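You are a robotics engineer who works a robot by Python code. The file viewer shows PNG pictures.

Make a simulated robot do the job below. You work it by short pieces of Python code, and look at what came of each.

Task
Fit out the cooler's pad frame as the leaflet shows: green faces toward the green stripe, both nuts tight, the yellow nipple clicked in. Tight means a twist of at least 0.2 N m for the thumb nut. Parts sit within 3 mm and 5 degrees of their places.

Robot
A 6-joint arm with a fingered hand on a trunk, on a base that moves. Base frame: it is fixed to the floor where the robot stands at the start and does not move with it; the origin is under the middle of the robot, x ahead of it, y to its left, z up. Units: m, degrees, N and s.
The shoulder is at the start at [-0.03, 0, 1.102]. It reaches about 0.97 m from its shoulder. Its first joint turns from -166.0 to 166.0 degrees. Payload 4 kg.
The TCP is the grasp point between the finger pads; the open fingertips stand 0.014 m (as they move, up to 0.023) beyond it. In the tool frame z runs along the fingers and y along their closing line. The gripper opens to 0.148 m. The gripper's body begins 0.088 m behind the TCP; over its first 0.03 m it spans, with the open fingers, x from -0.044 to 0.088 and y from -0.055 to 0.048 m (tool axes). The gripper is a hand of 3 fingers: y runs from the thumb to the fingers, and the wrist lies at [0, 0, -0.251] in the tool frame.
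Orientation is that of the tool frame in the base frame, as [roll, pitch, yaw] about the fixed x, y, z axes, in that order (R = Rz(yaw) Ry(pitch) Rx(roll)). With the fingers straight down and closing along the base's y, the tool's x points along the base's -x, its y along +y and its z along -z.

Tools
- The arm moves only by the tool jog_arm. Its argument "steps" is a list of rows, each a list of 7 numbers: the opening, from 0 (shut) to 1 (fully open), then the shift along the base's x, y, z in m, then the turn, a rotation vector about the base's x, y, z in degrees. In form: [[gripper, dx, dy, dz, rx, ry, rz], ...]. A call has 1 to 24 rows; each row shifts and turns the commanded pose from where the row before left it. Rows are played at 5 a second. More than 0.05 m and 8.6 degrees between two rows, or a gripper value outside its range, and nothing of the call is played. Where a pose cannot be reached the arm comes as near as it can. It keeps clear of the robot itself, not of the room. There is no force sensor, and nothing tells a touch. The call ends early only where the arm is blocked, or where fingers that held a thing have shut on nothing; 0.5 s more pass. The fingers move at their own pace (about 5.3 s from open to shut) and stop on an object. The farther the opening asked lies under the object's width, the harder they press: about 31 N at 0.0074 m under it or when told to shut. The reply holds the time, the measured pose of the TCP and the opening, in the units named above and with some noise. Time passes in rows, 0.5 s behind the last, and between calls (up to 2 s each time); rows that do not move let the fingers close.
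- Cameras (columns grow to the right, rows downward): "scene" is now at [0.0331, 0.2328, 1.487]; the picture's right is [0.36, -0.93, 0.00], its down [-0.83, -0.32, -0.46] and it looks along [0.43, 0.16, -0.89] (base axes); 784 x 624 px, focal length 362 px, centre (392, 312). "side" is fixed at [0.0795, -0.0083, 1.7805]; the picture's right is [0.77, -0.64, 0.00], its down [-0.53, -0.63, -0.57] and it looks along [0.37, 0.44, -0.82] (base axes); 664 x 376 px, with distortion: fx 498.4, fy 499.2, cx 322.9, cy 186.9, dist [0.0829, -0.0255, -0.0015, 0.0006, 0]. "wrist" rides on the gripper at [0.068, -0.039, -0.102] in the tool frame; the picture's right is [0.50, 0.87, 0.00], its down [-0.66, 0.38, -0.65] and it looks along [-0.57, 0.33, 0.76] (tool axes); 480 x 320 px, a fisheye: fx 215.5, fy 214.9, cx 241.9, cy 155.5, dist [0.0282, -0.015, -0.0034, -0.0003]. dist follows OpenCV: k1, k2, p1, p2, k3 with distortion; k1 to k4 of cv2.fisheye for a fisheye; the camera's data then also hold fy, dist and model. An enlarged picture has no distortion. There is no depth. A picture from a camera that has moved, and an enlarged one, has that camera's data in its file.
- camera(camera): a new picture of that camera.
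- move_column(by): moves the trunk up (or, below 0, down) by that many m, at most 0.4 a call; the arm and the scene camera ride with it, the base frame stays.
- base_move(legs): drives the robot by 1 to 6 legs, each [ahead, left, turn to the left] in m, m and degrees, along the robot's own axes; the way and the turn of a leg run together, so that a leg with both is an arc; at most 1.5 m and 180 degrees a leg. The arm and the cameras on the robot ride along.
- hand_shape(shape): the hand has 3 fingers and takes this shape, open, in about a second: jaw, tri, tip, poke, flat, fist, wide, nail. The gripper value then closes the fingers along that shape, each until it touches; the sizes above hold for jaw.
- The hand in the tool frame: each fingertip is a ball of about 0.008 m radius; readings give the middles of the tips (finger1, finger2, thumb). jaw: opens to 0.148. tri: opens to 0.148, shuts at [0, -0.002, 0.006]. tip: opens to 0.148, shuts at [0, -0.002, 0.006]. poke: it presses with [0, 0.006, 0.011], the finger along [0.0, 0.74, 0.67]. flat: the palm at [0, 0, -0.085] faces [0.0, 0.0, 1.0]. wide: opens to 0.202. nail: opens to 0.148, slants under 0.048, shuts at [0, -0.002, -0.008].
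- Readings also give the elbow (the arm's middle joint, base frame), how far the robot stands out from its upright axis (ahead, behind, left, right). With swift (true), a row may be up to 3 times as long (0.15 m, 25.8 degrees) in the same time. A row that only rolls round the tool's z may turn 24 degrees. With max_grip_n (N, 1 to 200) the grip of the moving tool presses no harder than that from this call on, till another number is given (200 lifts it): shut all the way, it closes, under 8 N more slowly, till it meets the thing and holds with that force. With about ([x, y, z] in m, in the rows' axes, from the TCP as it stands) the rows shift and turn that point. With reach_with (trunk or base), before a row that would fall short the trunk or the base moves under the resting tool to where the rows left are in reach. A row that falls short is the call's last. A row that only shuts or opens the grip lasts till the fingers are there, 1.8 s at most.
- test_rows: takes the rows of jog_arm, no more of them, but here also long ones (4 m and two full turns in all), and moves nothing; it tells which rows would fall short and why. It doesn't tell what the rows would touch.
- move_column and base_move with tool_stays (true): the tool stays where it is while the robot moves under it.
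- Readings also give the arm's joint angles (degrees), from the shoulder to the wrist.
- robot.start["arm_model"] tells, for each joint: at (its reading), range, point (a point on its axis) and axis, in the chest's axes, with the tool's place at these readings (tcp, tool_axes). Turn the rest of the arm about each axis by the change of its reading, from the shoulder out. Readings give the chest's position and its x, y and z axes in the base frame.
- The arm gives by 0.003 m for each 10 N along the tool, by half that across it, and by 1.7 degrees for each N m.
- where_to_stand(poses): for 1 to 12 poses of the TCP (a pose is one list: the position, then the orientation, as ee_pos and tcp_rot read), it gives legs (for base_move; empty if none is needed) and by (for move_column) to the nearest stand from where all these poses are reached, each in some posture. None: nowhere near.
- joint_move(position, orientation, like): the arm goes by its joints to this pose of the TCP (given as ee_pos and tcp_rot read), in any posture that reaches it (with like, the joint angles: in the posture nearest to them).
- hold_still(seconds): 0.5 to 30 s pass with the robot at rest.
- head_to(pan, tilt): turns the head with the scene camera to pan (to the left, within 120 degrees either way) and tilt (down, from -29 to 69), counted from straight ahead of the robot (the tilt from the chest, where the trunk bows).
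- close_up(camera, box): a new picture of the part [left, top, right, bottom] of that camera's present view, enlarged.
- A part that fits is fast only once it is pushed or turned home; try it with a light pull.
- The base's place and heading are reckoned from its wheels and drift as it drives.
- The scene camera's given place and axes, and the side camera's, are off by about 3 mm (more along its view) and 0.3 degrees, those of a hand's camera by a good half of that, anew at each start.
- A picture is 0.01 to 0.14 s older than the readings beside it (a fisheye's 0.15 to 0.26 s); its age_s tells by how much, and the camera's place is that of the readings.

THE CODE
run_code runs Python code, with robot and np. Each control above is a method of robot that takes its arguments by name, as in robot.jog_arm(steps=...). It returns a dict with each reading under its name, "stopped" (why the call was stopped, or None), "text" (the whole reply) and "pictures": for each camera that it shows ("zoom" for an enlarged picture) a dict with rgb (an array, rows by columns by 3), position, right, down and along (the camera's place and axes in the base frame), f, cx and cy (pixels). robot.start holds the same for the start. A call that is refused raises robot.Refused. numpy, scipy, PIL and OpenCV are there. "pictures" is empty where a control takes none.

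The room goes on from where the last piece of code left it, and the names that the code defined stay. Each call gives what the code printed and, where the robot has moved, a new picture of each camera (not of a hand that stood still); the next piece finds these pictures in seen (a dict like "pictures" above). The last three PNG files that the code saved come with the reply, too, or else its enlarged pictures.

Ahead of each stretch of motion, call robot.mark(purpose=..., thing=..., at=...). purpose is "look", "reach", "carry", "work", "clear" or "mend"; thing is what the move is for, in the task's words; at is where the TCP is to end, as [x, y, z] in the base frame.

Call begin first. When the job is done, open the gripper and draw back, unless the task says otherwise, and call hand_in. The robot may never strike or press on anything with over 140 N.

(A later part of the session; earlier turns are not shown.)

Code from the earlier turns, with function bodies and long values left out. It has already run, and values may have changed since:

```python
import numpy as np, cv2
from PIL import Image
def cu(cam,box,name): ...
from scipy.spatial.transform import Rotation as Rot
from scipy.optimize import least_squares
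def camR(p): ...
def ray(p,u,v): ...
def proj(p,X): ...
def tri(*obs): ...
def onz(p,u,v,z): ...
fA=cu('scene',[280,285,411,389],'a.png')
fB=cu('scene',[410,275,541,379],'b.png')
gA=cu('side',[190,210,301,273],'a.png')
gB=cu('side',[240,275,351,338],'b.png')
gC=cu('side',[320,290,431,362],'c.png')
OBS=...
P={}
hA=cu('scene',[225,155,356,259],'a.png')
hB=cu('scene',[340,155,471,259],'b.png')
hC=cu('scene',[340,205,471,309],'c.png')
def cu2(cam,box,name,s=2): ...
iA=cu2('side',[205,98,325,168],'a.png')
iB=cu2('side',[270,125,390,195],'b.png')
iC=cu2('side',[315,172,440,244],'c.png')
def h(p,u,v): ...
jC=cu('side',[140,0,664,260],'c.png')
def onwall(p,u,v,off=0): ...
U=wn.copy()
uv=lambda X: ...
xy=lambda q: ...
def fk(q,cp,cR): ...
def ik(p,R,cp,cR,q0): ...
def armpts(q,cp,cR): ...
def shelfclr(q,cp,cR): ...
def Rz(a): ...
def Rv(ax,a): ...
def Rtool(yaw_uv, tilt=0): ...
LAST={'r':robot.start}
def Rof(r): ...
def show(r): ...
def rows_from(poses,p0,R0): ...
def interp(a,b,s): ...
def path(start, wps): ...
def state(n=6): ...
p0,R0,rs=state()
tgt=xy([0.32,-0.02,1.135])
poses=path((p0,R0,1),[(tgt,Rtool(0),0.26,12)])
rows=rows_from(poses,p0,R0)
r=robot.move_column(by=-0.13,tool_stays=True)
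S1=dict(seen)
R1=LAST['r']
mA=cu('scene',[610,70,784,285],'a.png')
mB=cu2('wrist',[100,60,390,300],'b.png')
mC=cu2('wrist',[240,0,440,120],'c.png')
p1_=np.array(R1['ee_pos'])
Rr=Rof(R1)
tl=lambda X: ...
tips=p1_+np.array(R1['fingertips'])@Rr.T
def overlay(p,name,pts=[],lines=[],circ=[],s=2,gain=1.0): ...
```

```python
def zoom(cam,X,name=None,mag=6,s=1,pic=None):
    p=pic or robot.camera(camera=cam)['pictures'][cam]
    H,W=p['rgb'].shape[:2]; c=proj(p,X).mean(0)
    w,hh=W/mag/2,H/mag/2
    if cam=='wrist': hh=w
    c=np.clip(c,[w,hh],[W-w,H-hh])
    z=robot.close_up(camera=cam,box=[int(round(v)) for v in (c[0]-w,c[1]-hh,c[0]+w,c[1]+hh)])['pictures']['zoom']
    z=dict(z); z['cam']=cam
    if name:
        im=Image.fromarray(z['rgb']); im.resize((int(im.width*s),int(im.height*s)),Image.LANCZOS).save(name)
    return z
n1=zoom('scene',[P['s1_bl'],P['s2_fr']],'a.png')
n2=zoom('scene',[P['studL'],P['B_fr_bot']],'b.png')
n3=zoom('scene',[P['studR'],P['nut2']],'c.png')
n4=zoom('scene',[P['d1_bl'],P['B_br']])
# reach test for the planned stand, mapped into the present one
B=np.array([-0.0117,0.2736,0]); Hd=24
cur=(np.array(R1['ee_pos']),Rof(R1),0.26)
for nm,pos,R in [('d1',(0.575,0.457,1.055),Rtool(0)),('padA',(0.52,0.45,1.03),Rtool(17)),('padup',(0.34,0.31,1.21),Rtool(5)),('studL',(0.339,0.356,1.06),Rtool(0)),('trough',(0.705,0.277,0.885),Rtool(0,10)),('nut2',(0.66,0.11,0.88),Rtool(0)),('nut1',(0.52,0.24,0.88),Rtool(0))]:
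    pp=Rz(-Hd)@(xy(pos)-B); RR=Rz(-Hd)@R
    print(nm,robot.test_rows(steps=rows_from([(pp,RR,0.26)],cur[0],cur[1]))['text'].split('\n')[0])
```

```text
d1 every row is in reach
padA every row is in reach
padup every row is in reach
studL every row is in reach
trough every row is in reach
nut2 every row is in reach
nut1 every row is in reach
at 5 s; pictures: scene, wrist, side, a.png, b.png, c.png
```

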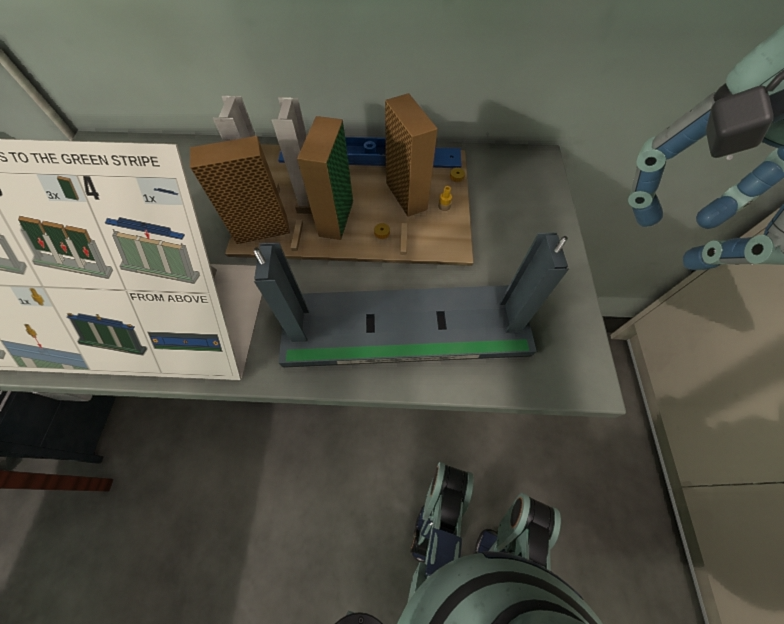

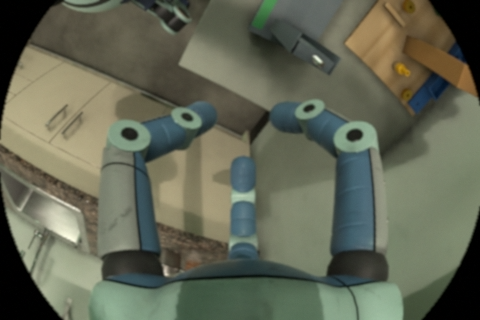

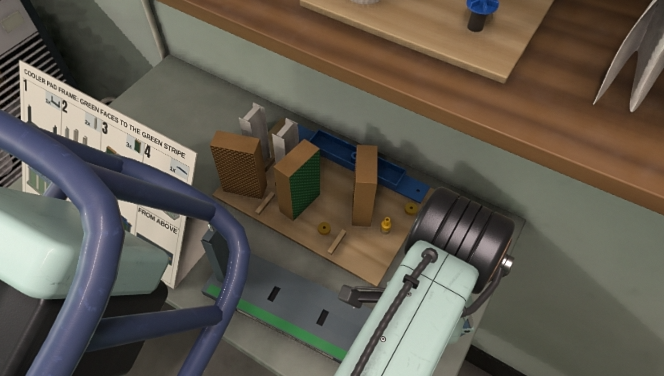

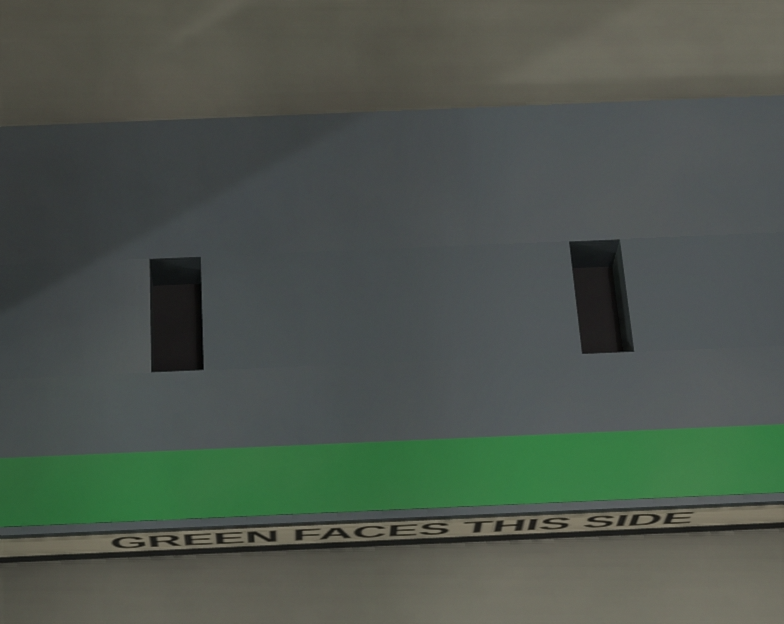

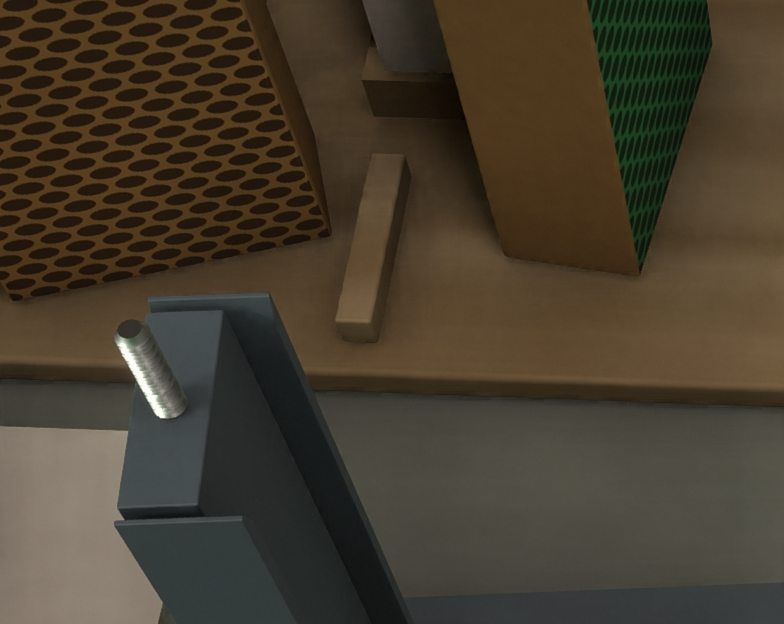

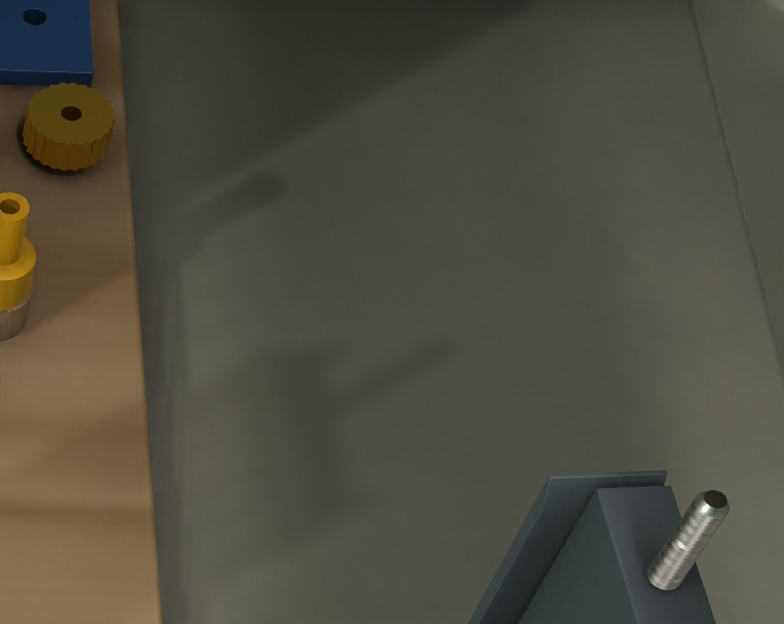

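```python
Image.fromarray(n4['rgb']).save('a.png')
robot.mark(purpose='reach',thing='first divider',at=R1['ee_pos'])
r=robot.base_move(legs=[[0.045,0.272,24]],tool_stays=True); show(r)
r=robot.head_to(pan=-36,tilt=34); show(r); print(r['text'])
```

```text
t 11.6 stopped None uvz [ 0.318  -0.0229  1.136 ] rot [180.0, 0.0, 108.8] w 0.0403 q [62.3, -4.6, 0.0, 87.8, 10.4, 91.1, -56.0] 
 tips [[0.0225, 0.0143, 0.0064], [-0.0234, 0.0141, 0.0063], [-0.0007, -0.0266, 0.0057]]
t 13.3 stopped None uvz [ 0.3176 -0.0228  1.136 ] rot [180.0, 0.0, 108.8] w 0.0403 q [62.3, -4.7, 0.0, 87.8, 10.4, 91.1, -56.0] 
 tips [[0.0225, 0.0143, 0.0064], [-0.0234, 0.0141, 0.0063], [-0.0007, -0.0266, 0.0057]]
time: 13.3
ee_pos: [0.3088, 0.0777, 1.136]
tcp_rot: [180.0, 0.0, 108.8]
grip_width: 0.0403
shape: jaw
fingertips: [[0.0225, 0.0143, 0.0064], [-0.0234, 0.0141, 0.0063], [-0.0007, -0.0266, 0.0057]]
joint angles: [62.3, -4.7, 0.0, 87.8, 10.4, 91.1, -56.0]
elbow: [0.03, 0.2817, 1.3422]
trunk travel left (down, up): [-0.124, 0.193]
robot x, y, heading: [-0.015, 0.2699, 24.3]
stands out: [0.268, 0.317, 0.366, 0.372]
chest position: [-0.0714, 0.2415, 0.98]
chest axes: [[0.8912, 0.404, -0.206], [-0.4129, 0.9108, 0.0], [0.1877, 0.0851, 0.9785]]
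head pan, tilt: [-36.1, 34.1]
at 13 s; pictures: scene, wrist, side, a.png
```

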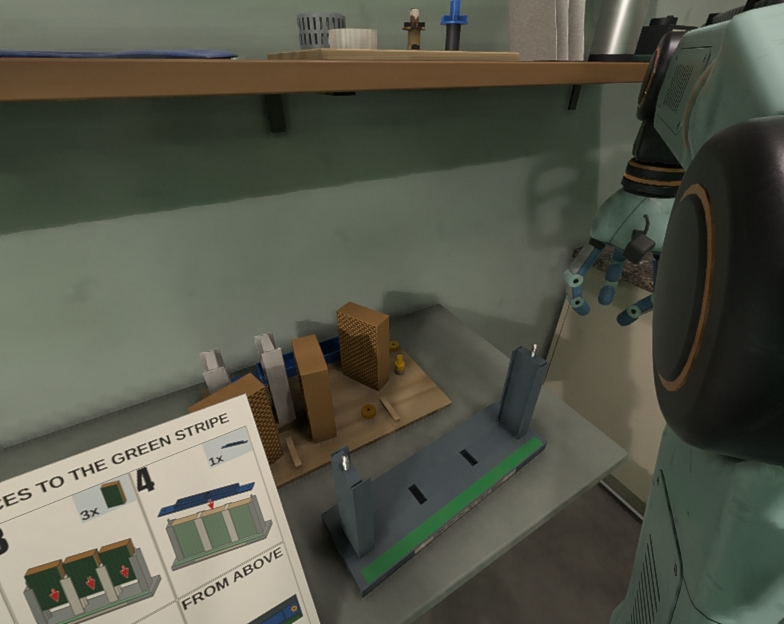

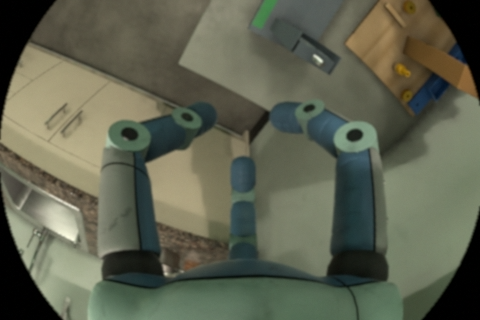

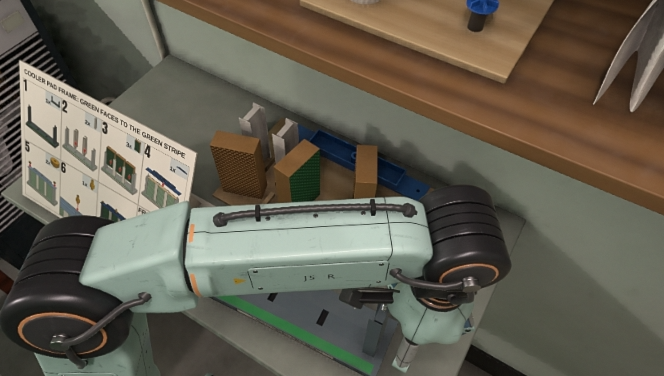

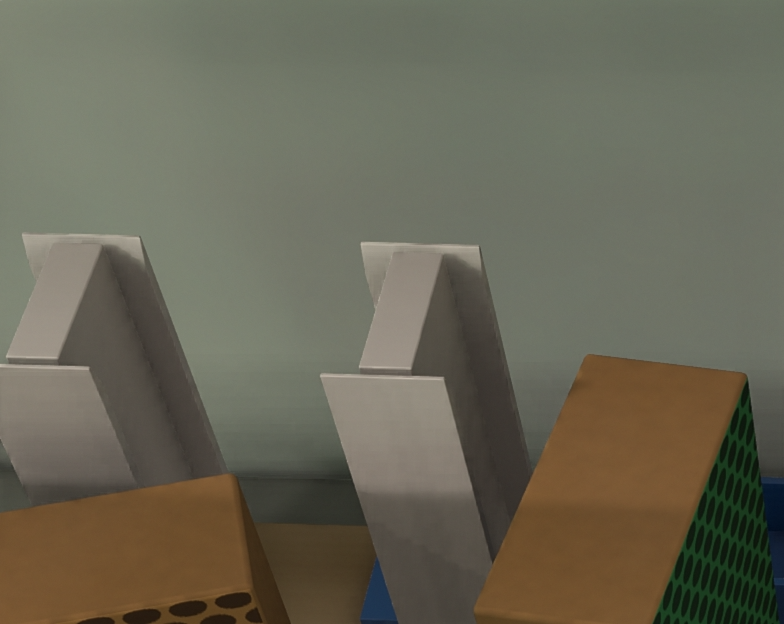

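```python
S2=dict(seen); R2=LAST['r']
o1=zoom('scene',[P['s1_bl'],P['s2_fr']],'a.png',pic=S2['scene'])
o2=zoom('scene',[P['d1_bl'],P['B_fr']],'b.png',pic=S2['scene'],mag=5.5)
o3=zoom('scene',[P['C_bl'],P['nut1']],'c.png',pic=S2['scene'],mag=5)
print(uv(S2['scene']['position']))
```

```text
[0.1129 0.4221 1.3972]
at 13 s; pictures: a.png, b.png, c.png
```

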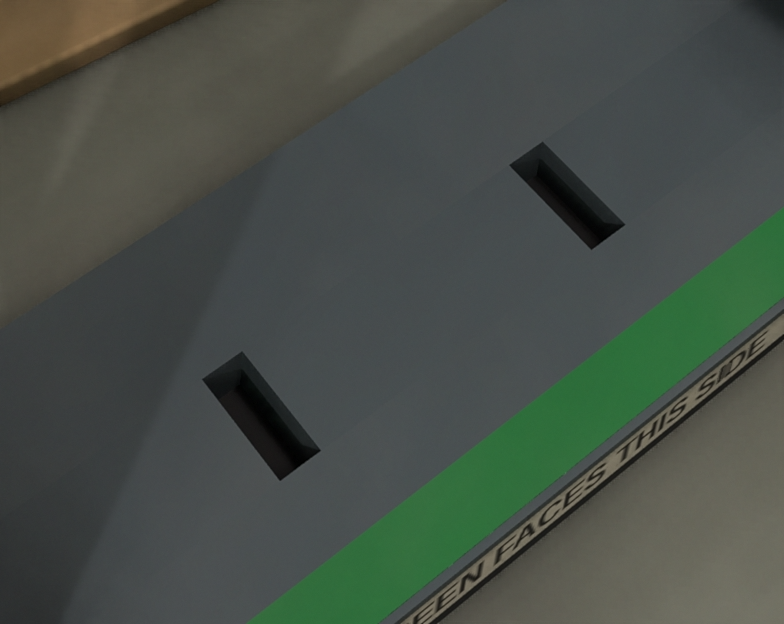

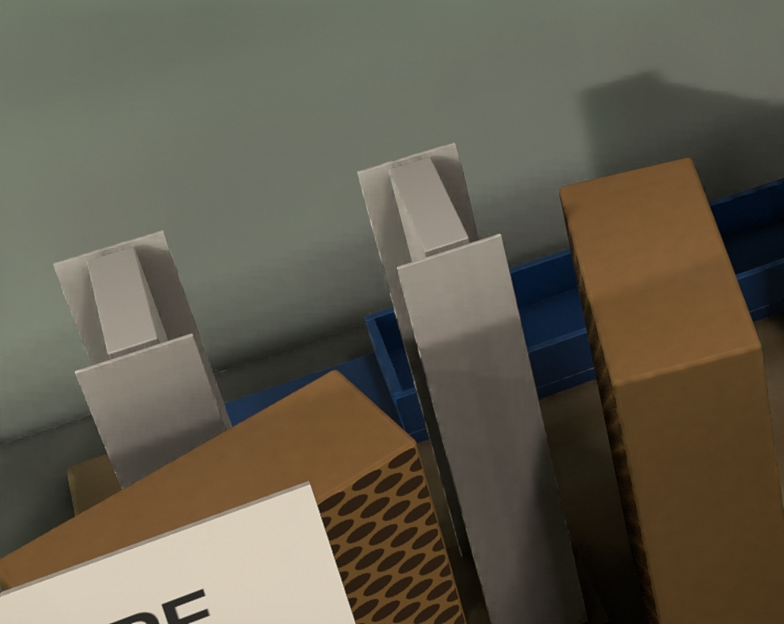

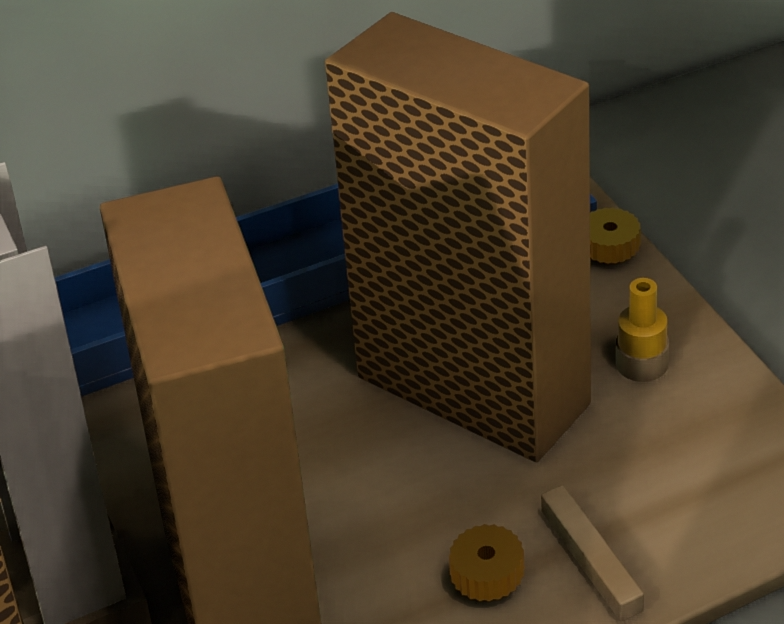

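```python
o4=zoom('scene',[P['studL'],P['studL']-[0,0,0.1]],'a.png',pic=S2['scene'])
o5=zoom('scene',[P['studR'],P['fR_f_in_bot']],'b.png',pic=S2['scene'])
o6=cu('scene',[240,40,400,160],'c.png')
o7=zoom('scene',[R2['ee_pos']],pic=S2['scene'])
o8=robot.close_up(camera='wrist',box=[240,0,440,120])['pictures']['zoom']
```

```text
at 13 s; pictures: a.png, b.png, c.png
```

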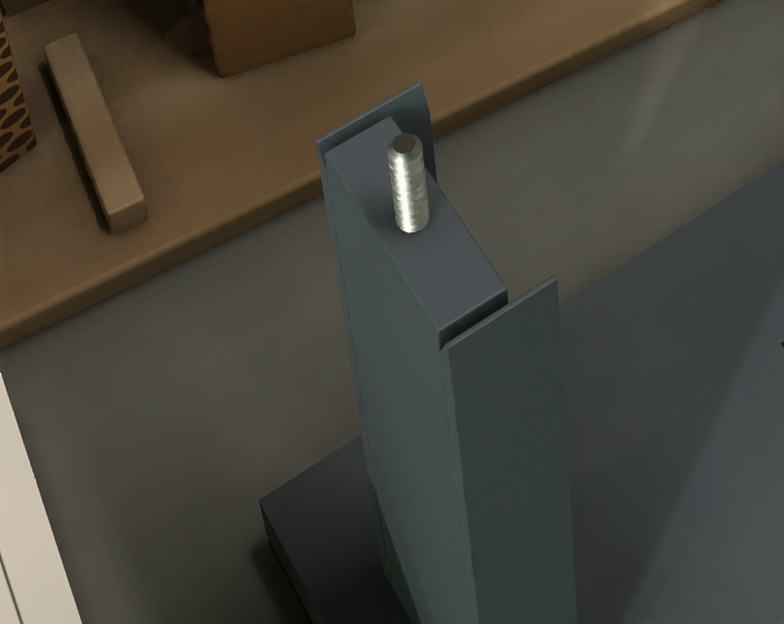

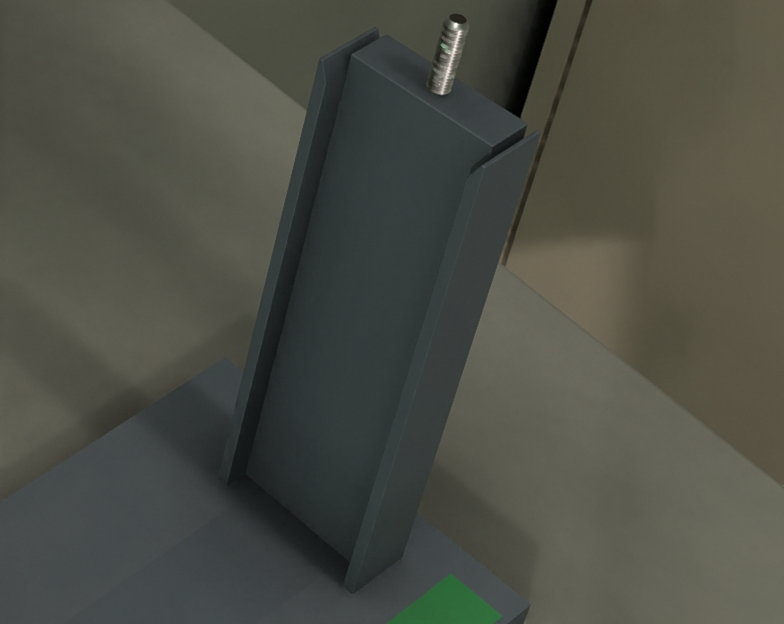

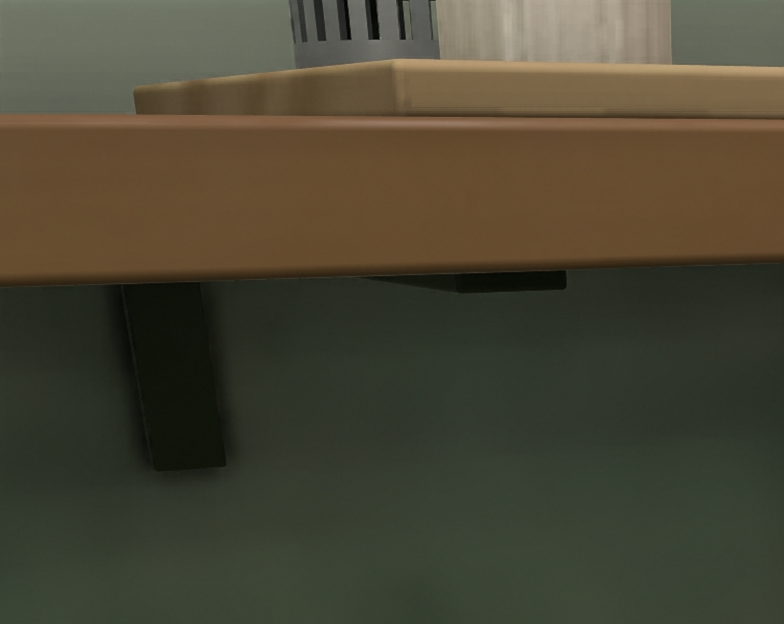

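```python
overlay(o7,'a.png',s=1); overlay(o8,'b.png',s=2)
o9=cu2('wrist',[275,15,355,95],'c.png')
```

```text
at 13 s; pictures: a.png, b.png, c.png
```

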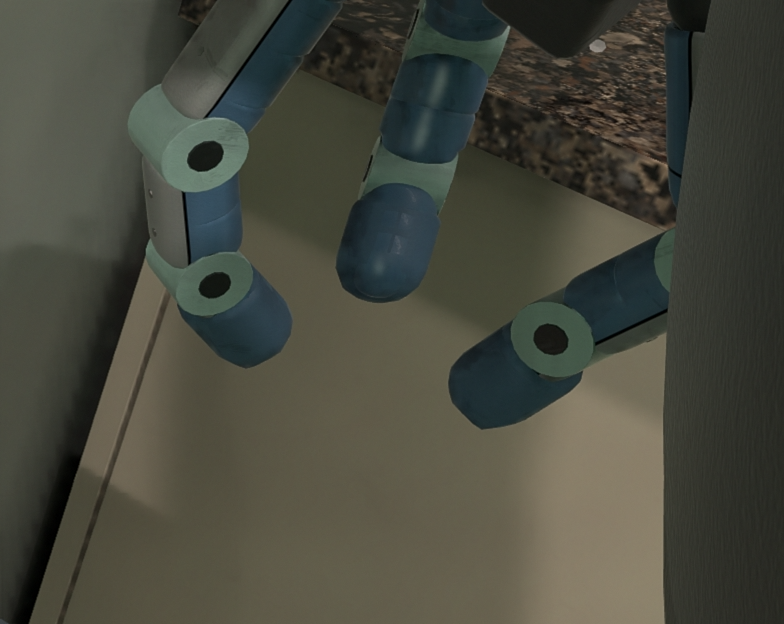

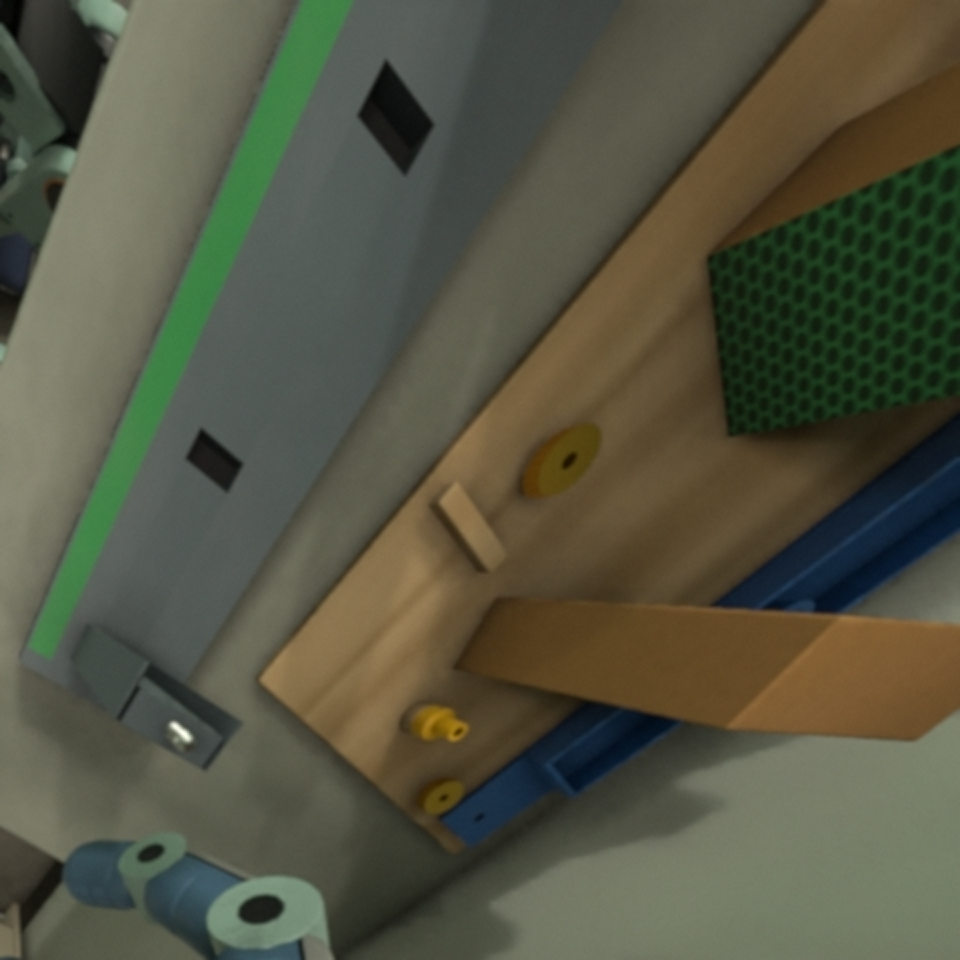

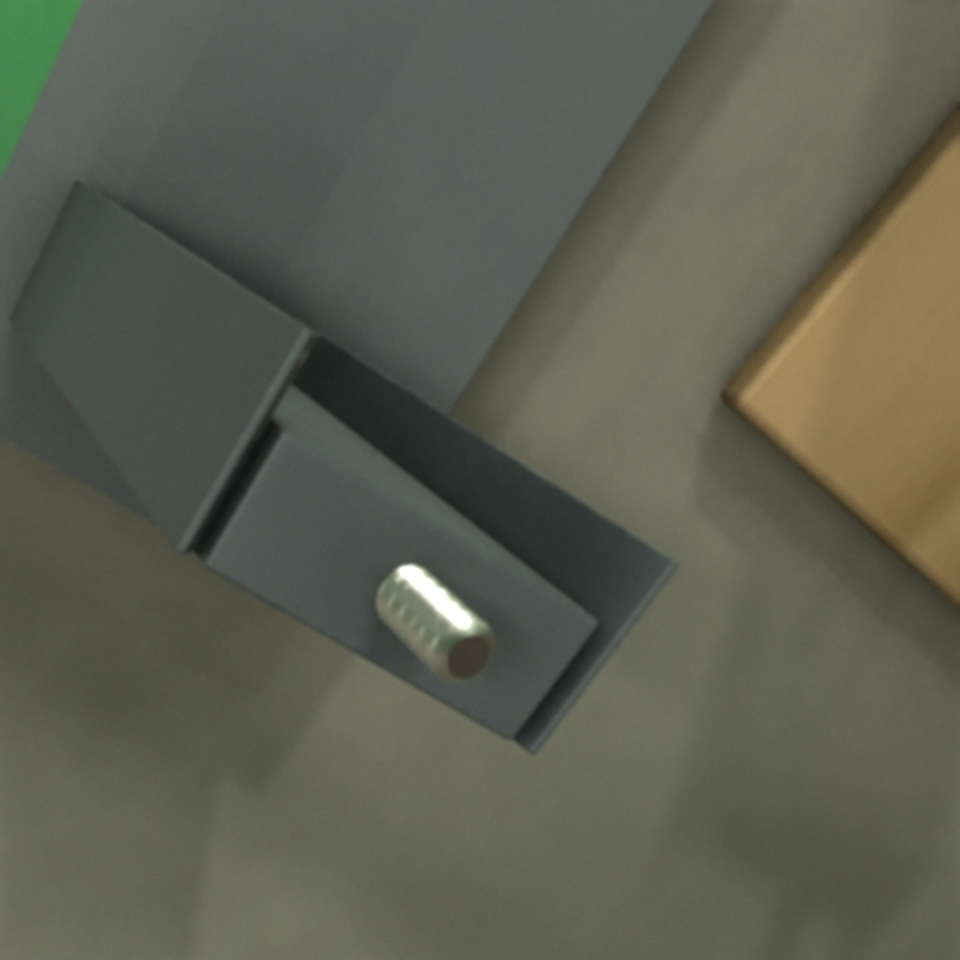

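```python
def tag(ps,cam,shot):
    for p in ps: p['cam']=cam; p['shot']=shot
tag([fA,fB,hA,hB,hC],'scene',0); tag([gA,gB,gC,iA,iB,iC],'side',0); tag([n1,n2,n3,n4,mA],'scene',1); tag([mB,mC],'wrist',1); tag([o1,o2,o3,o4,o5,o6,o7],'scene',2); tag([o8,o9],'wrist',2)
SHOT={0:robot.start,1:R1,2:R2}
def add(p,s=1,**kw):
    for k,(u,v) in kw.items(): OBS.setdefault(k,[]).append((p,u/s,v/s))
add(n1,s1_bl=(149.5,259),s1_br=(201,257),s1_fl=(151,372),s1_fr=(203.5,370),s2_bl=(569,241.5),s2_br=(620,239.5),s2_fl=(582,353.5),s2_fr=(634,351.5))
add(n2,studL=(130,329),pL_br=(222,310),pL_fl=(118,509),pL_fr=(197,506),fL_f_in=(242,519),fL_f_out=(114,523),fL_b_in=(270,294),fL_b_out=(149,299),B_fr_bot=(640,276))
add(n3,t_holeR=(34.5,16.5),nut2=(71.5,113.5),nip=(10,206),studR=(715.5,499),pR_bl=(597,489),pR_br=(671,486),fR_b_in=(550,476),fR_b_out=(666,471))
add(n4,d1_bl=(22,234),d1_br=(141,236),d1_fr=(89,367),d1w_fl=(7,357),d1w_fr=(58,358),d2_bl=(361,242),d2_br=(480,245),d2_fl=(320,375),d2_fr=(444,378),d2w_fl=(360,367),d2w_fr=(412,368),B_bl=(586,353),B_br=(748,373))
add(o1,s1_bl=(202,379),s1_br=(242.5,351),s1_fl=(280,481),s1_fr=(321,451),s2_bl=(509.5,165),s2_br=(543,141.5),s2_fl=(591.5,250),s2_fr=(625.5,225))
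add(o2,d1_bl=(53,264),d1_br=(163,231),d1_fl=(75,372),d1_fr=(192,335),d1w_fl=(108,353),d1w_fr=(157,338),d2_bl=(358,172),d2_br=(456,143),d2_fl=(398,267),d2_fr=(501,235),d2w_fl=(425,251),d2w_fr=(468,238),A_br=(336,369),A_fr=(417,441),B_bl=(559,187),B_br=(691,157),B_fl=(614,387),B_fr=(761,347),t_box_bl=(365,317))
add(o3,C_bl=(325,60),C_br=(392,11),C_fl=(529,137),C_fr=(589,83),C_fl_bot=(537,462),C_fr_bot=(591,404),nut1=(486.5,552.5),nut2=(610,226.5),nip=(643.5,286))
add(o4,studL=(404.5,143),pL_bl=(325,153),pL_br=(390,116),pL_fl=(439,333),pL_fr=(507,290),fL_f_in=(556,277),fL_f_out=(447,347),fL_b_in=(420,82),fL_b_out=(317,140),B_fr_bot=(356,35))
add(o5,studR=(458,18),pR_bl=(352,54),pR_br=(386,34),pR_fl=(492,148),pR_fr=(526,125),fR_f_in=(484,167),fR_f_out=(538,131),fR_b_in=(321,59),fR_b_out=(377,27),fR_f_in_bot=(353,594),fR_f_out_bot=(402,558))
add(mC,2,s1_bl=(429,125),s1_br=(401,178),s1_fl=(381,60),s1_fr=(352,118),s2_bl=(242,465),s2_br=(226,494),s2_fl=(198,429),s2_fr=(183,460),nut1=(568,458),nip=(458,729),nut2=(445,796),t_holeR=(480,815))
add(o8,2,s1_bl=(435,123),s1_br=(406,176),s1_fl=(386,58),s1_fr=(358,116),s2_bl=(243,464),s2_br=(228,493),s2_fl=(201,427),s2_fr=(185,458),nut1=(569,460),nip=(458,731),nut2=(444,798),t_holeR=(479,817))
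add(o9,2,studR=(468,657),pR_bl=(599,623),pR_br=(512,738),pR_fl=(282,430),pR_fr=(205,560),fR_f_in=(308,330),fR_f_out=(182,551),fR_b_in=(677,565),fR_b_out=(534,754),fR_f_in_bot=(77,181))
HOBS={'f1p':[(mA,397,265),h(mB,749,327),(o7,205.5,156)],'f1d':[(mA,365.5,378),h(mB,627,265),(o7,214.5,285)],'thp':[(mA,707,520.5),h(mB,181,324)],'thd':[(mA,572.5,528),h(mB,335,287),(o7,550.5,339)]}
ZG=[[k for k in OBS if k[:2] in('s1','s2')]+['fR_f_in_bot','fR_f_out_bot','fL_b_in_bot'],['studL','studR'],[k for k in OBS if k[:2] in('pL','pR')],[k for k in OBS if k[0]=='f' and 'bot' not in k],[k for k in OBS if k[:3] in('d1_','d2_')],[k for k in OBS if k[:3] in('d1w','d2w')],[k for k in OBS if k[0] in 'ABC' and 'bot' not in k],['nut1','nut2']]
CAL={}
def fix(p,cal=None):
    cal=cal or CAL; q=dict(p); m=cal[p['cam']]; R=camR(p); uu,_,vv=np.linalg.svd(R); R=uu@vv
    pos=np.array(p['position'])+R@m[:3]; R=R@Rot.from_rotvec(m[3:]).as_matrix()
    n=cal.get((p['cam'],p.get('shot')))
    if n is not None: pos=pos+n[:3]; R=Rot.from_rotvec(n[3:]).as_matrix()@R
    if p['cam']=='side' or p.get('shot',9)<2:
        d=cal['drift']; D=Rz(np.degrees(d[2])); pos=D@pos+[d[0],d[1],0]; R=D@R
    q['position']=pos; q['right'],q['down'],q['along']=R.T; return q
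def runBA(verbose=True):
    names=list(OBS); hn=list(HOBS)
    pics={id(p):p for o in list(OBS.values())+list(HOBS.values()) for p,_,_ in o}
    keys=[('scene',[.002,.002,.004]+[.004]*3),('side',[.002,.002,.004]+[.004]*3),('wrist',[.0012,.0012,.002]+[.0025]*3),('drift',[.005,.005,.01])]
    for k in sorted({(p['cam'],p['shot']) for p in pics.values() if p['cam']!='side'}): keys.append((k,[.0004]*3+[.0012]*3 if k[0]=='wrist' else [.0003]*3+[.0003]*3))
    sig=np.concatenate([s for _,s in keys]); nc=len(sig)
    by={}
    for i,k in enumerate(names):
        for p,u,v in OBS[k]: by.setdefault(id(p),[]).append((i,u,v,2.0 if k[0] in 'ABCtf' else 0.8))
    by={k:np.array(v) for k,v in by.items()}
    def un(x):
        cal={};i=0
        for k,s in keys: cal[k]=x[i:i+len(s)]; i+=len(s)
        return cal,x[nc:nc+3*len(names)].reshape(-1,3),x[nc+3*len(names):].reshape(-1,3)
    zg=[[names.index(k) for k in g] for g in ZG]
    def f(x):
        cal,X,Hh=un(x); res=[x[:nc]/sig]; fx={k:fix(p,cal) for k,p in pics.items()}
        for k,a in by.items(): res.append(((proj(fx[k],X[a[:,0].astype(int)])-a[:,1:3])/a[:,3:4]).ravel())
        for g in zg: res.append((X[g,2]-X[g,2].mean())/0.0001)
        for j,k in enumerate(hn):
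            for p,u,v in HOBS[k]:
                s=SHOT[p['shot']]; n=cal[('wrist',p['shot'])]; c=np.array(s['ee_pos'])+Rof(s)@np.array([0.068,-0.039,-0.102])
                W=c+n[:3]+Rot.from_rotvec(n[3:]).apply(np.array(s['ee_pos'])+Rof(s)@Hh[j]-c)
                if p['shot']<2: d=cal['drift']; W=Rz(np.degrees(d[2]))@W+[d[0],d[1],0]
                res.append((proj(fx[id(p)],W)[0]-[u,v])/1.5)
        l1=np.array([0.5,-0.866,0]); res.append(np.array([Hh[0]@l1-Hh[2][0],Hh[1]@l1-Hh[3][0]])/0.0005)
        return np.concatenate(res)
    x0=np.r_[np.zeros(nc),np.concatenate([P[k] if k in P else tri(*OBS[k])[0] for k in names]),[0.053,0.0184,-0.0433,0.0438,0.0128,-0.0131,0.0106,-0.0548,-0.0428,0.0113,-0.0367,-0.0167]]
    s=least_squares(f,x0,x_scale=0.001,loss='soft_l1',f_scale=2,max_nfev=12)
    cal,X,Hh=un(s.x); CAL.clear(); CAL.update(cal)
    for k,x in zip(names,X): P[k]=x
    print('rms',np.sqrt(np.mean(s.fun**2)),np.abs(s.fun).max())
    for k,v in cal.items(): print(k,(v*1000).round(1))
    print(Hh)
runBA()
for k in P: print(k,uv(P[k]))
```

```text
rms 3.9140765163754985 29.289660101530224
scene [-1.2  0.9  0.6 -0.7 -0.2  0.6]
side [-0.5 -0.4 -0.6  0.6 -0.6 -0.2]
wrist [ 1.2 -0.7 -1.   0.2  0.4 -0. ]
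drift [ 0.6 -0.7 -0.2]
('scene', 0) [ 0.4 -0.5 -0.2 -0.3 -0.  -0.4]
('scene', 1) [ 0.7 -0.4 -1.3 -0.4  0.1 -0. ]
('scene', 2) [-0.8  2.7 -0.   1.   0.1  0.6]
('wrist', 1) [-0.3  0.1 -0.3 -0.   0.   0.1]
('wrist', 2) [-0.   2.3 -0.3  0.4  0.   0.2]
[[ 0.0533  0.0185 -0.0431]
 [ 0.0441  0.0128 -0.0128]
 [ 0.0106 -0.0549 -0.0427]
 [ 0.0115 -0.0367 -0.0164]]
s1_bl [0.3633 0.2567 0.8724]
s1_br [0.3644 0.2438 0.8727]
s1_fl [0.3323 0.2538 0.8726]
s1_fr [0.3336 0.2411 0.8723]
s2_bl [0.3725 0.1514 0.8731]
s2_br [0.3735 0.1388 0.8736]
s2_fl [0.3417 0.1487 0.8731]
s2_fr [0.3428 0.136  0.8732]
studL [0.3396 0.3552 1.0565]
studR [0.3665 0.0381 1.0601]
pL_bl [0.3598 0.364  1.0341]
pL_br [0.3609 0.3505 1.0345]
pL_fl [0.3179 0.3606 1.0331]
pL_fr [0.3191 0.3469 1.0331]
pR_bl [0.3868 0.0469 1.0376]
pR_br [0.3876 0.0334 1.0383]
pR_fl [0.3455 0.043  1.036 ]
pR_fr [0.3466 0.0295 1.0365]
fR_f_in [0.3415 0.0508 1.0368]
fR_f_out [0.3435 0.029  1.0367]
fR_b_in [0.3895 0.0554 1.0379]
fR_b_out [0.3917 0.0335 1.0376]
fR_f_in_bot [0.3411 0.0507 0.8751]
fR_f_out_bot [0.3431 0.0291 0.875 ]
fL_f_in [0.3167 0.3386 1.033 ]
fL_f_out [0.3143 0.3603 1.0337]
fL_b_in [0.3648 0.3425 1.0351]
fL_b_out [0.3622 0.3638 1.0358]
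fL_b_in_bot [0.3622 0.3428 0.8705]
d1_bl [0.6156 0.4714 1.0414]
d1_br [0.6147 0.4424 1.042 ]
d1_fl [0.5662 0.4708 1.0418]
d1_fr [0.5669 0.4431 1.0416]
d1w_fl [0.5691 0.4623 1.0422]
d1w_fr [0.5697 0.451  1.0419]
d1w_br [0.6102 0.4502 1.0426]
d2_bl [0.6154 0.3902 1.0417]
d2_br [0.6154 0.3619 1.0417]
d2_fl [0.5664 0.39   1.0418]
d2_fr [0.5664 0.3618 1.0418]
d2w_fl [0.5691 0.3814 1.0422]
d2w_fr [0.5692 0.3697 1.0422]
d2w_br [0.6114 0.3701 1.0422]
A_bl [0.5271 0.4986 1.0248]
A_br [0.5539 0.4121 1.0252]
A_fr [0.5185 0.4013 1.0235]
B_bl [0.6006 0.3376 1.0251]
B_br [0.5948 0.2982 1.0254]
B_fl [0.5116 0.3498 1.025 ]
B_fr [0.5061 0.3102 1.0252]
C_bl [0.6422 0.2412 1.0251]
C_br [0.6598 0.2055 1.0259]
C_fl [0.5629 0.199  1.0251]
C_fr [0.5809 0.1637 1.0256]
C_fl_bot [0.5625 0.1987 0.8667]
C_fr_bot [0.5831 0.1638 0.8631]
B_br_bot [0.5957 0.2985 0.8651]
B_fr_bot [0.5083 0.3113 0.8629]
nut1 [0.5218 0.2417 0.8793]
nut2 [0.66   0.1089 0.8806]
nip [0.5914 0.1334 0.9074]
t_holeR [0.7145 0.1175 0.8716]
t_br [0.7378 0.0994 0.8729]
t_fr [0.6886 0.0995 0.8723]
t_box_bl [0.7397 0.3923 0.8885]
tray_br [0.7409 0.0889 0.8659]
at 13 s; pictures: none, as the robot has not moved
```

```python
import scipy.optimize as so, time
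def GN(f,x0,n=5,**kw):
    x=x0.copy()
    for it in range(n):
        r=f(x); J=np.array([(f(x+1e-6*e)-r)/1e-6 for e in np.eye(len(x))]).T
        w=np.ones(len(r)) if it<2 else 1/np.sqrt(np.maximum(1,np.abs(r)/2))
        x=x-np.linalg.lstsq(J*w[:,None],r*w,rcond=None)[0]
    class S: pass
    s=S(); s.x=x; s.fun=f(x); s.jac=J; return s
least_squares=GN
t0=time.time(); runBA(); print(time.time()-t0)
least_squares=so.least_squares
for k in P: print(k,uv(P[k]),[round(float(np.linalg.norm(proj(fix(p),P[k])[0]-[u,v])),1) for p,u,v in OBS[k]])
```

```text
rms 0.4536529245774253 1.9143022550724709
scene [ 2.3  0.5  2.9 -1.4  1.3  2.1]
side [ 0.2  1.2  0.7 -0.2  0.6  1. ]
wrist [-1.6  0.7 -1.7 -0.3  0.7 -3.3]
drift [-0.7 -2.9 -1.6]
('scene', 0) [-0.   0.1  0.3 -0.   0.1 -0.2]
('scene', 1) [ 0.   0.1 -0.3  0.1  0.   0.1]
('scene', 2) [-0.1 -0.2 -0.1 -0.1 -0.  -0. ]
('wrist', 1) [ 0.  -0.2  0.2  0.7 -1.3  1.3]
('wrist', 2) [ 0.1  0.3 -0.1 -0.9  1.3 -0.7]
[[ 0.0516  0.0193 -0.0413]
 [ 0.0418  0.0142 -0.0098]
 [ 0.0093 -0.0564 -0.042 ]
 [ 0.0089 -0.0372 -0.0144]]
2.275174856185913
s1_bl [0.3591 0.2504 0.8781] [0.2, 0.3, 0.1, 0.4, 0.5, 0.7]
s1_br [0.3602 0.2377 0.8781] [0.2, 0.2, 0.2, 0.2, 0.2, 0.7]
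s1_fl [0.3286 0.2477 0.8781] [0.5, 0.4, 0.1, 0.2, 0.6, 0.3]
s1_fr [0.3297 0.2351 0.8781] [0.3, 0.2, 0.1, 0.3, 0.4, 0.5]
s2_bl [0.3684 0.1464 0.8781] [0.2, 0.3, 0.5, 0.1, 0.2, 0.8]
s2_br [0.3696 0.1338 0.8781] [0.4, 0.3, 0.0, 0.1, 0.6, 0.2]
s2_fl [0.3379 0.1437 0.8781] [0.3, 0.3, 0.3, 0.3, 0.3, 0.3]
s2_fr [0.339  0.1312 0.8781] [0.6, 0.5, 0.2, 0.4, 0.6, 0.2]
studL [0.335  0.3473 1.0616] [0.7, 0.5, 0.5, 0.3]
studR [0.3632 0.0339 1.0617] [0.8, 0.5, 0.1, 0.3, 0.7]
pL_bl [0.3553 0.3561 1.0392] [0.4, 0.4, 0.2]
pL_br [0.3565 0.3427 1.0392] [0.6, 0.8, 0.5, 0.6]
pL_fl [0.3135 0.3523 1.0392] [1.0, 0.9, 0.3, 0.4]
pL_fr [0.3146 0.3388 1.0392] [0.8, 0.9, 0.2, 0.3]
pR_bl [0.3834 0.0426 1.0392] [0.6, 0.7, 0.1, 0.5, 1.2]
pR_br [0.3847 0.029  1.0392] [0.9, 1.2, 0.9, 0.2, 1.0]
pR_fl [0.3417 0.039  1.0391] [1.4, 0.9, 1.1, 0.9]
pR_fr [0.3429 0.0256 1.0391] [0.5, 0.9, 0.7, 0.4]
fR_f_in [0.3378 0.0467 1.0394] [0.5, 0.5, 0.9, 0.5]
fR_f_out [0.3399 0.0251 1.0394] [1.4, 0.7, 0.6, 0.9]
fR_b_in [0.3861 0.0509 1.0394] [1.4, 0.7, 0.5, 1.0, 0.7]
fR_b_out [0.388  0.0292 1.0394] [1.0, 0.6, 0.2, 1.3, 0.6]
fR_f_in_bot [0.3376 0.0463 0.8781] [0.8, 0.3, 0.5, 0.1]
fR_f_out_bot [0.3394 0.0249 0.8781] [1.0, 0.5, 1.6]
fL_f_in [0.3123 0.3305 1.0394] [0.3, 0.2, 0.3, 0.4]
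fL_f_out [0.3103 0.3522 1.0394] [1.2, 0.4, 0.7, 0.3]
fL_b_in [0.3604 0.3348 1.0394] [0.9, 0.9, 0.6, 0.7]
fL_b_out [0.3585 0.3564 1.0394] [1.7, 0.8, 1.0, 0.3]
fL_b_in_bot [0.3576 0.3347 0.8781] [0.3, 0.3]
d1_bl [0.6106 0.4625 1.0435] [0.7, 1.1, 0.6, 0.5]
d1_br [0.6108 0.4344 1.0435] [0.9, 0.4, 0.2, 0.9]
d1_fl [0.5626 0.4626 1.0436] [0.2, 0.2, 0.3]
d1_fr [0.5626 0.4347 1.0435] [0.6, 0.4, 0.4, 0.6]
d1w_fl [0.5658 0.4543 1.0434] [0.0, 0.6, 0.6, 1.0]
d1w_fr [0.5658 0.4427 1.0434] [0.9, 0.4, 0.4, 0.2]
d1w_br [0.6073 0.4428 1.0434] [0.6, 0.7]
d2_bl [0.6106 0.3822 1.0436] [0.8, 0.5, 0.3, 0.7]
d2_br [0.6105 0.3542 1.0436] [0.8, 0.4, 0.6, 0.8]
d2_fl [0.5624 0.3823 1.0436] [0.5, 0.1, 0.7, 1.0]
d2_fr [0.5624 0.3543 1.0435] [0.6, 0.2, 0.3, 0.6]
d2w_fl [0.5657 0.374  1.0434] [0.4, 0.6, 0.3, 0.8]
d2w_fr [0.5656 0.3624 1.0434] [0.2, 0.9, 0.8, 0.4]
d2w_br [0.6073 0.3627 1.0434] [0.0, 0.0]
A_bl [0.5231 0.4898 1.0271] [0.4, 0.5]
A_br [0.5502 0.4045 1.0271] [0.8, 0.3, 0.5]
A_fr [0.5131 0.3927 1.0271] [1.0, 0.7, 0.7]
B_bl [0.5962 0.3303 1.0271] [0.8, 0.6, 0.7, 0.6]
B_br [0.5906 0.2912 1.0271] [0.4, 0.4, 0.6, 0.1]
B_fl [0.5073 0.3427 1.0271] [1.1, 0.5, 1.7]
B_fr [0.5022 0.3036 1.0271] [1.3, 0.2, 1.6]
C_bl [0.6368 0.2343 1.0271] [1.2, 1.0, 1.0]
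C_br [0.6553 0.199  1.0271] [0.3, 0.3, 0.3]
C_fl [0.558  0.1926 1.0271] [1.1, 0.5, 1.9]
C_fr [0.5766 0.1578 1.0271] [1.0, 0.8, 0.6]
C_fl_bot [0.558  0.1926 0.8694] [0.6, 0.7, 0.3]
C_fr_bot [0.5774 0.1577 0.867 ] [0.6, 0.4, 0.8]
B_br_bot [0.5904 0.2912 0.869 ] [0.3, 0.3]
B_fr_bot [0.5029 0.3038 0.8682] [0.7, 0.6, 0.2, 1.0]
nut1 [0.5171 0.2352 0.8827] [0.1, 0.5, 0.3, 0.6, 0.5]
nut2 [0.6552 0.1031 0.8827] [0.2, 0.2, 0.3, 0.1, 0.9, 0.2]
nip [0.5863 0.1276 0.9102] [0.4, 0.1, 0.2, 0.5, 1.2, 0.5]
t_holeR [0.7096 0.1113 0.8731] [0.1, 0.4, 0.2, 1.4, 0.4]
t_br [0.7325 0.0933 0.8746] [0.2, 0.2]
t_fr [0.6834 0.0935 0.8742] [0.1, 0.1]
t_box_bl [0.7339 0.3839 0.8918] [0.6, 0.5, 0.2]
tray_br [0.7355 0.0828 0.8675] [1.3, 1.5]
at 13 s; pictures: none, as the robot has not moved
```

```python
jC['cam']='side'
def plane(p,a,b):
    o,d1=ray(p,*a);_,d2=ray(p,*b);n=np.cross(d1,d2);n/=np.linalg.norm(n);return n,n@o
n,c=plane(fix(jC),(100,40),(560,236))
for a in [(10,287),(770,263)]:
    o,d=ray(fix(o6),*a); print(uv(o+d*(c-n@o)/(n@d)))
for a in [(460,293),(566,289)]:
    print([uv(onz(fix(o6),*a,z)) for z in (1.366,1.368,1.37)])
o,d=ray(fix(o6),190,468); print(uv(o+d*(0.77-U@o)/(U@d)))
print('wall',uv(onz(fix(hA),0,142,0.861)),uv(onz(fix(hB),780,192,0.861)),uv(onz(fix(o3),780,42,0.861)),uv(onz(fix(iA),1000/2,166/2,0.861)))
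print('leaflet',uv(tri((fix(o2),310,484),(fix(hA),68,418))[0]))
q1=cu('scene',[620,0,784,130],'a.png'); q2=cu2('side',[330,175,520,310],'b.png')
tag([q1],'scene',2); tag([q2],'side',0)
w=np.array(R2['ee_pos'])+[0,0,0.251]
print(proj(fix(q1),[w,w+[0,0,.04],w+[0,0,.05]]),2*proj(fix(q2),[w,w+[0,0,.04]]))
```

```text
[0.447  0.3574 1.3776]
[0.4468 0.2207 1.3775]
[array([0.5859, 0.2264, 1.366 ]), array([0.5534, 0.2396, 1.368 ]), array([0.521 , 0.2528, 1.37  ])]
[array([0.5862, 0.1976, 1.366 ]), array([0.5537, 0.2128, 1.368 ]), array([0.5212, 0.228 , 1.37  ])]
[0.77   0.2522 1.3076]
wall [0.7694 0.6354 0.861 ] [0.7671 0.0487 0.861 ] [ 0.7672 -0.0677  0.861 ] [0.7704 0.4723 0.861 ]
leaflet [0.4084 0.4191 1.1229]
[[361.4128 368.5115]
 [465.9176 103.5977]
 [494.4429  31.2876]] [[839.1225 355.2685]
 [897.9624 223.6062]]
at 13 s; pictures: a.png, b.png
```

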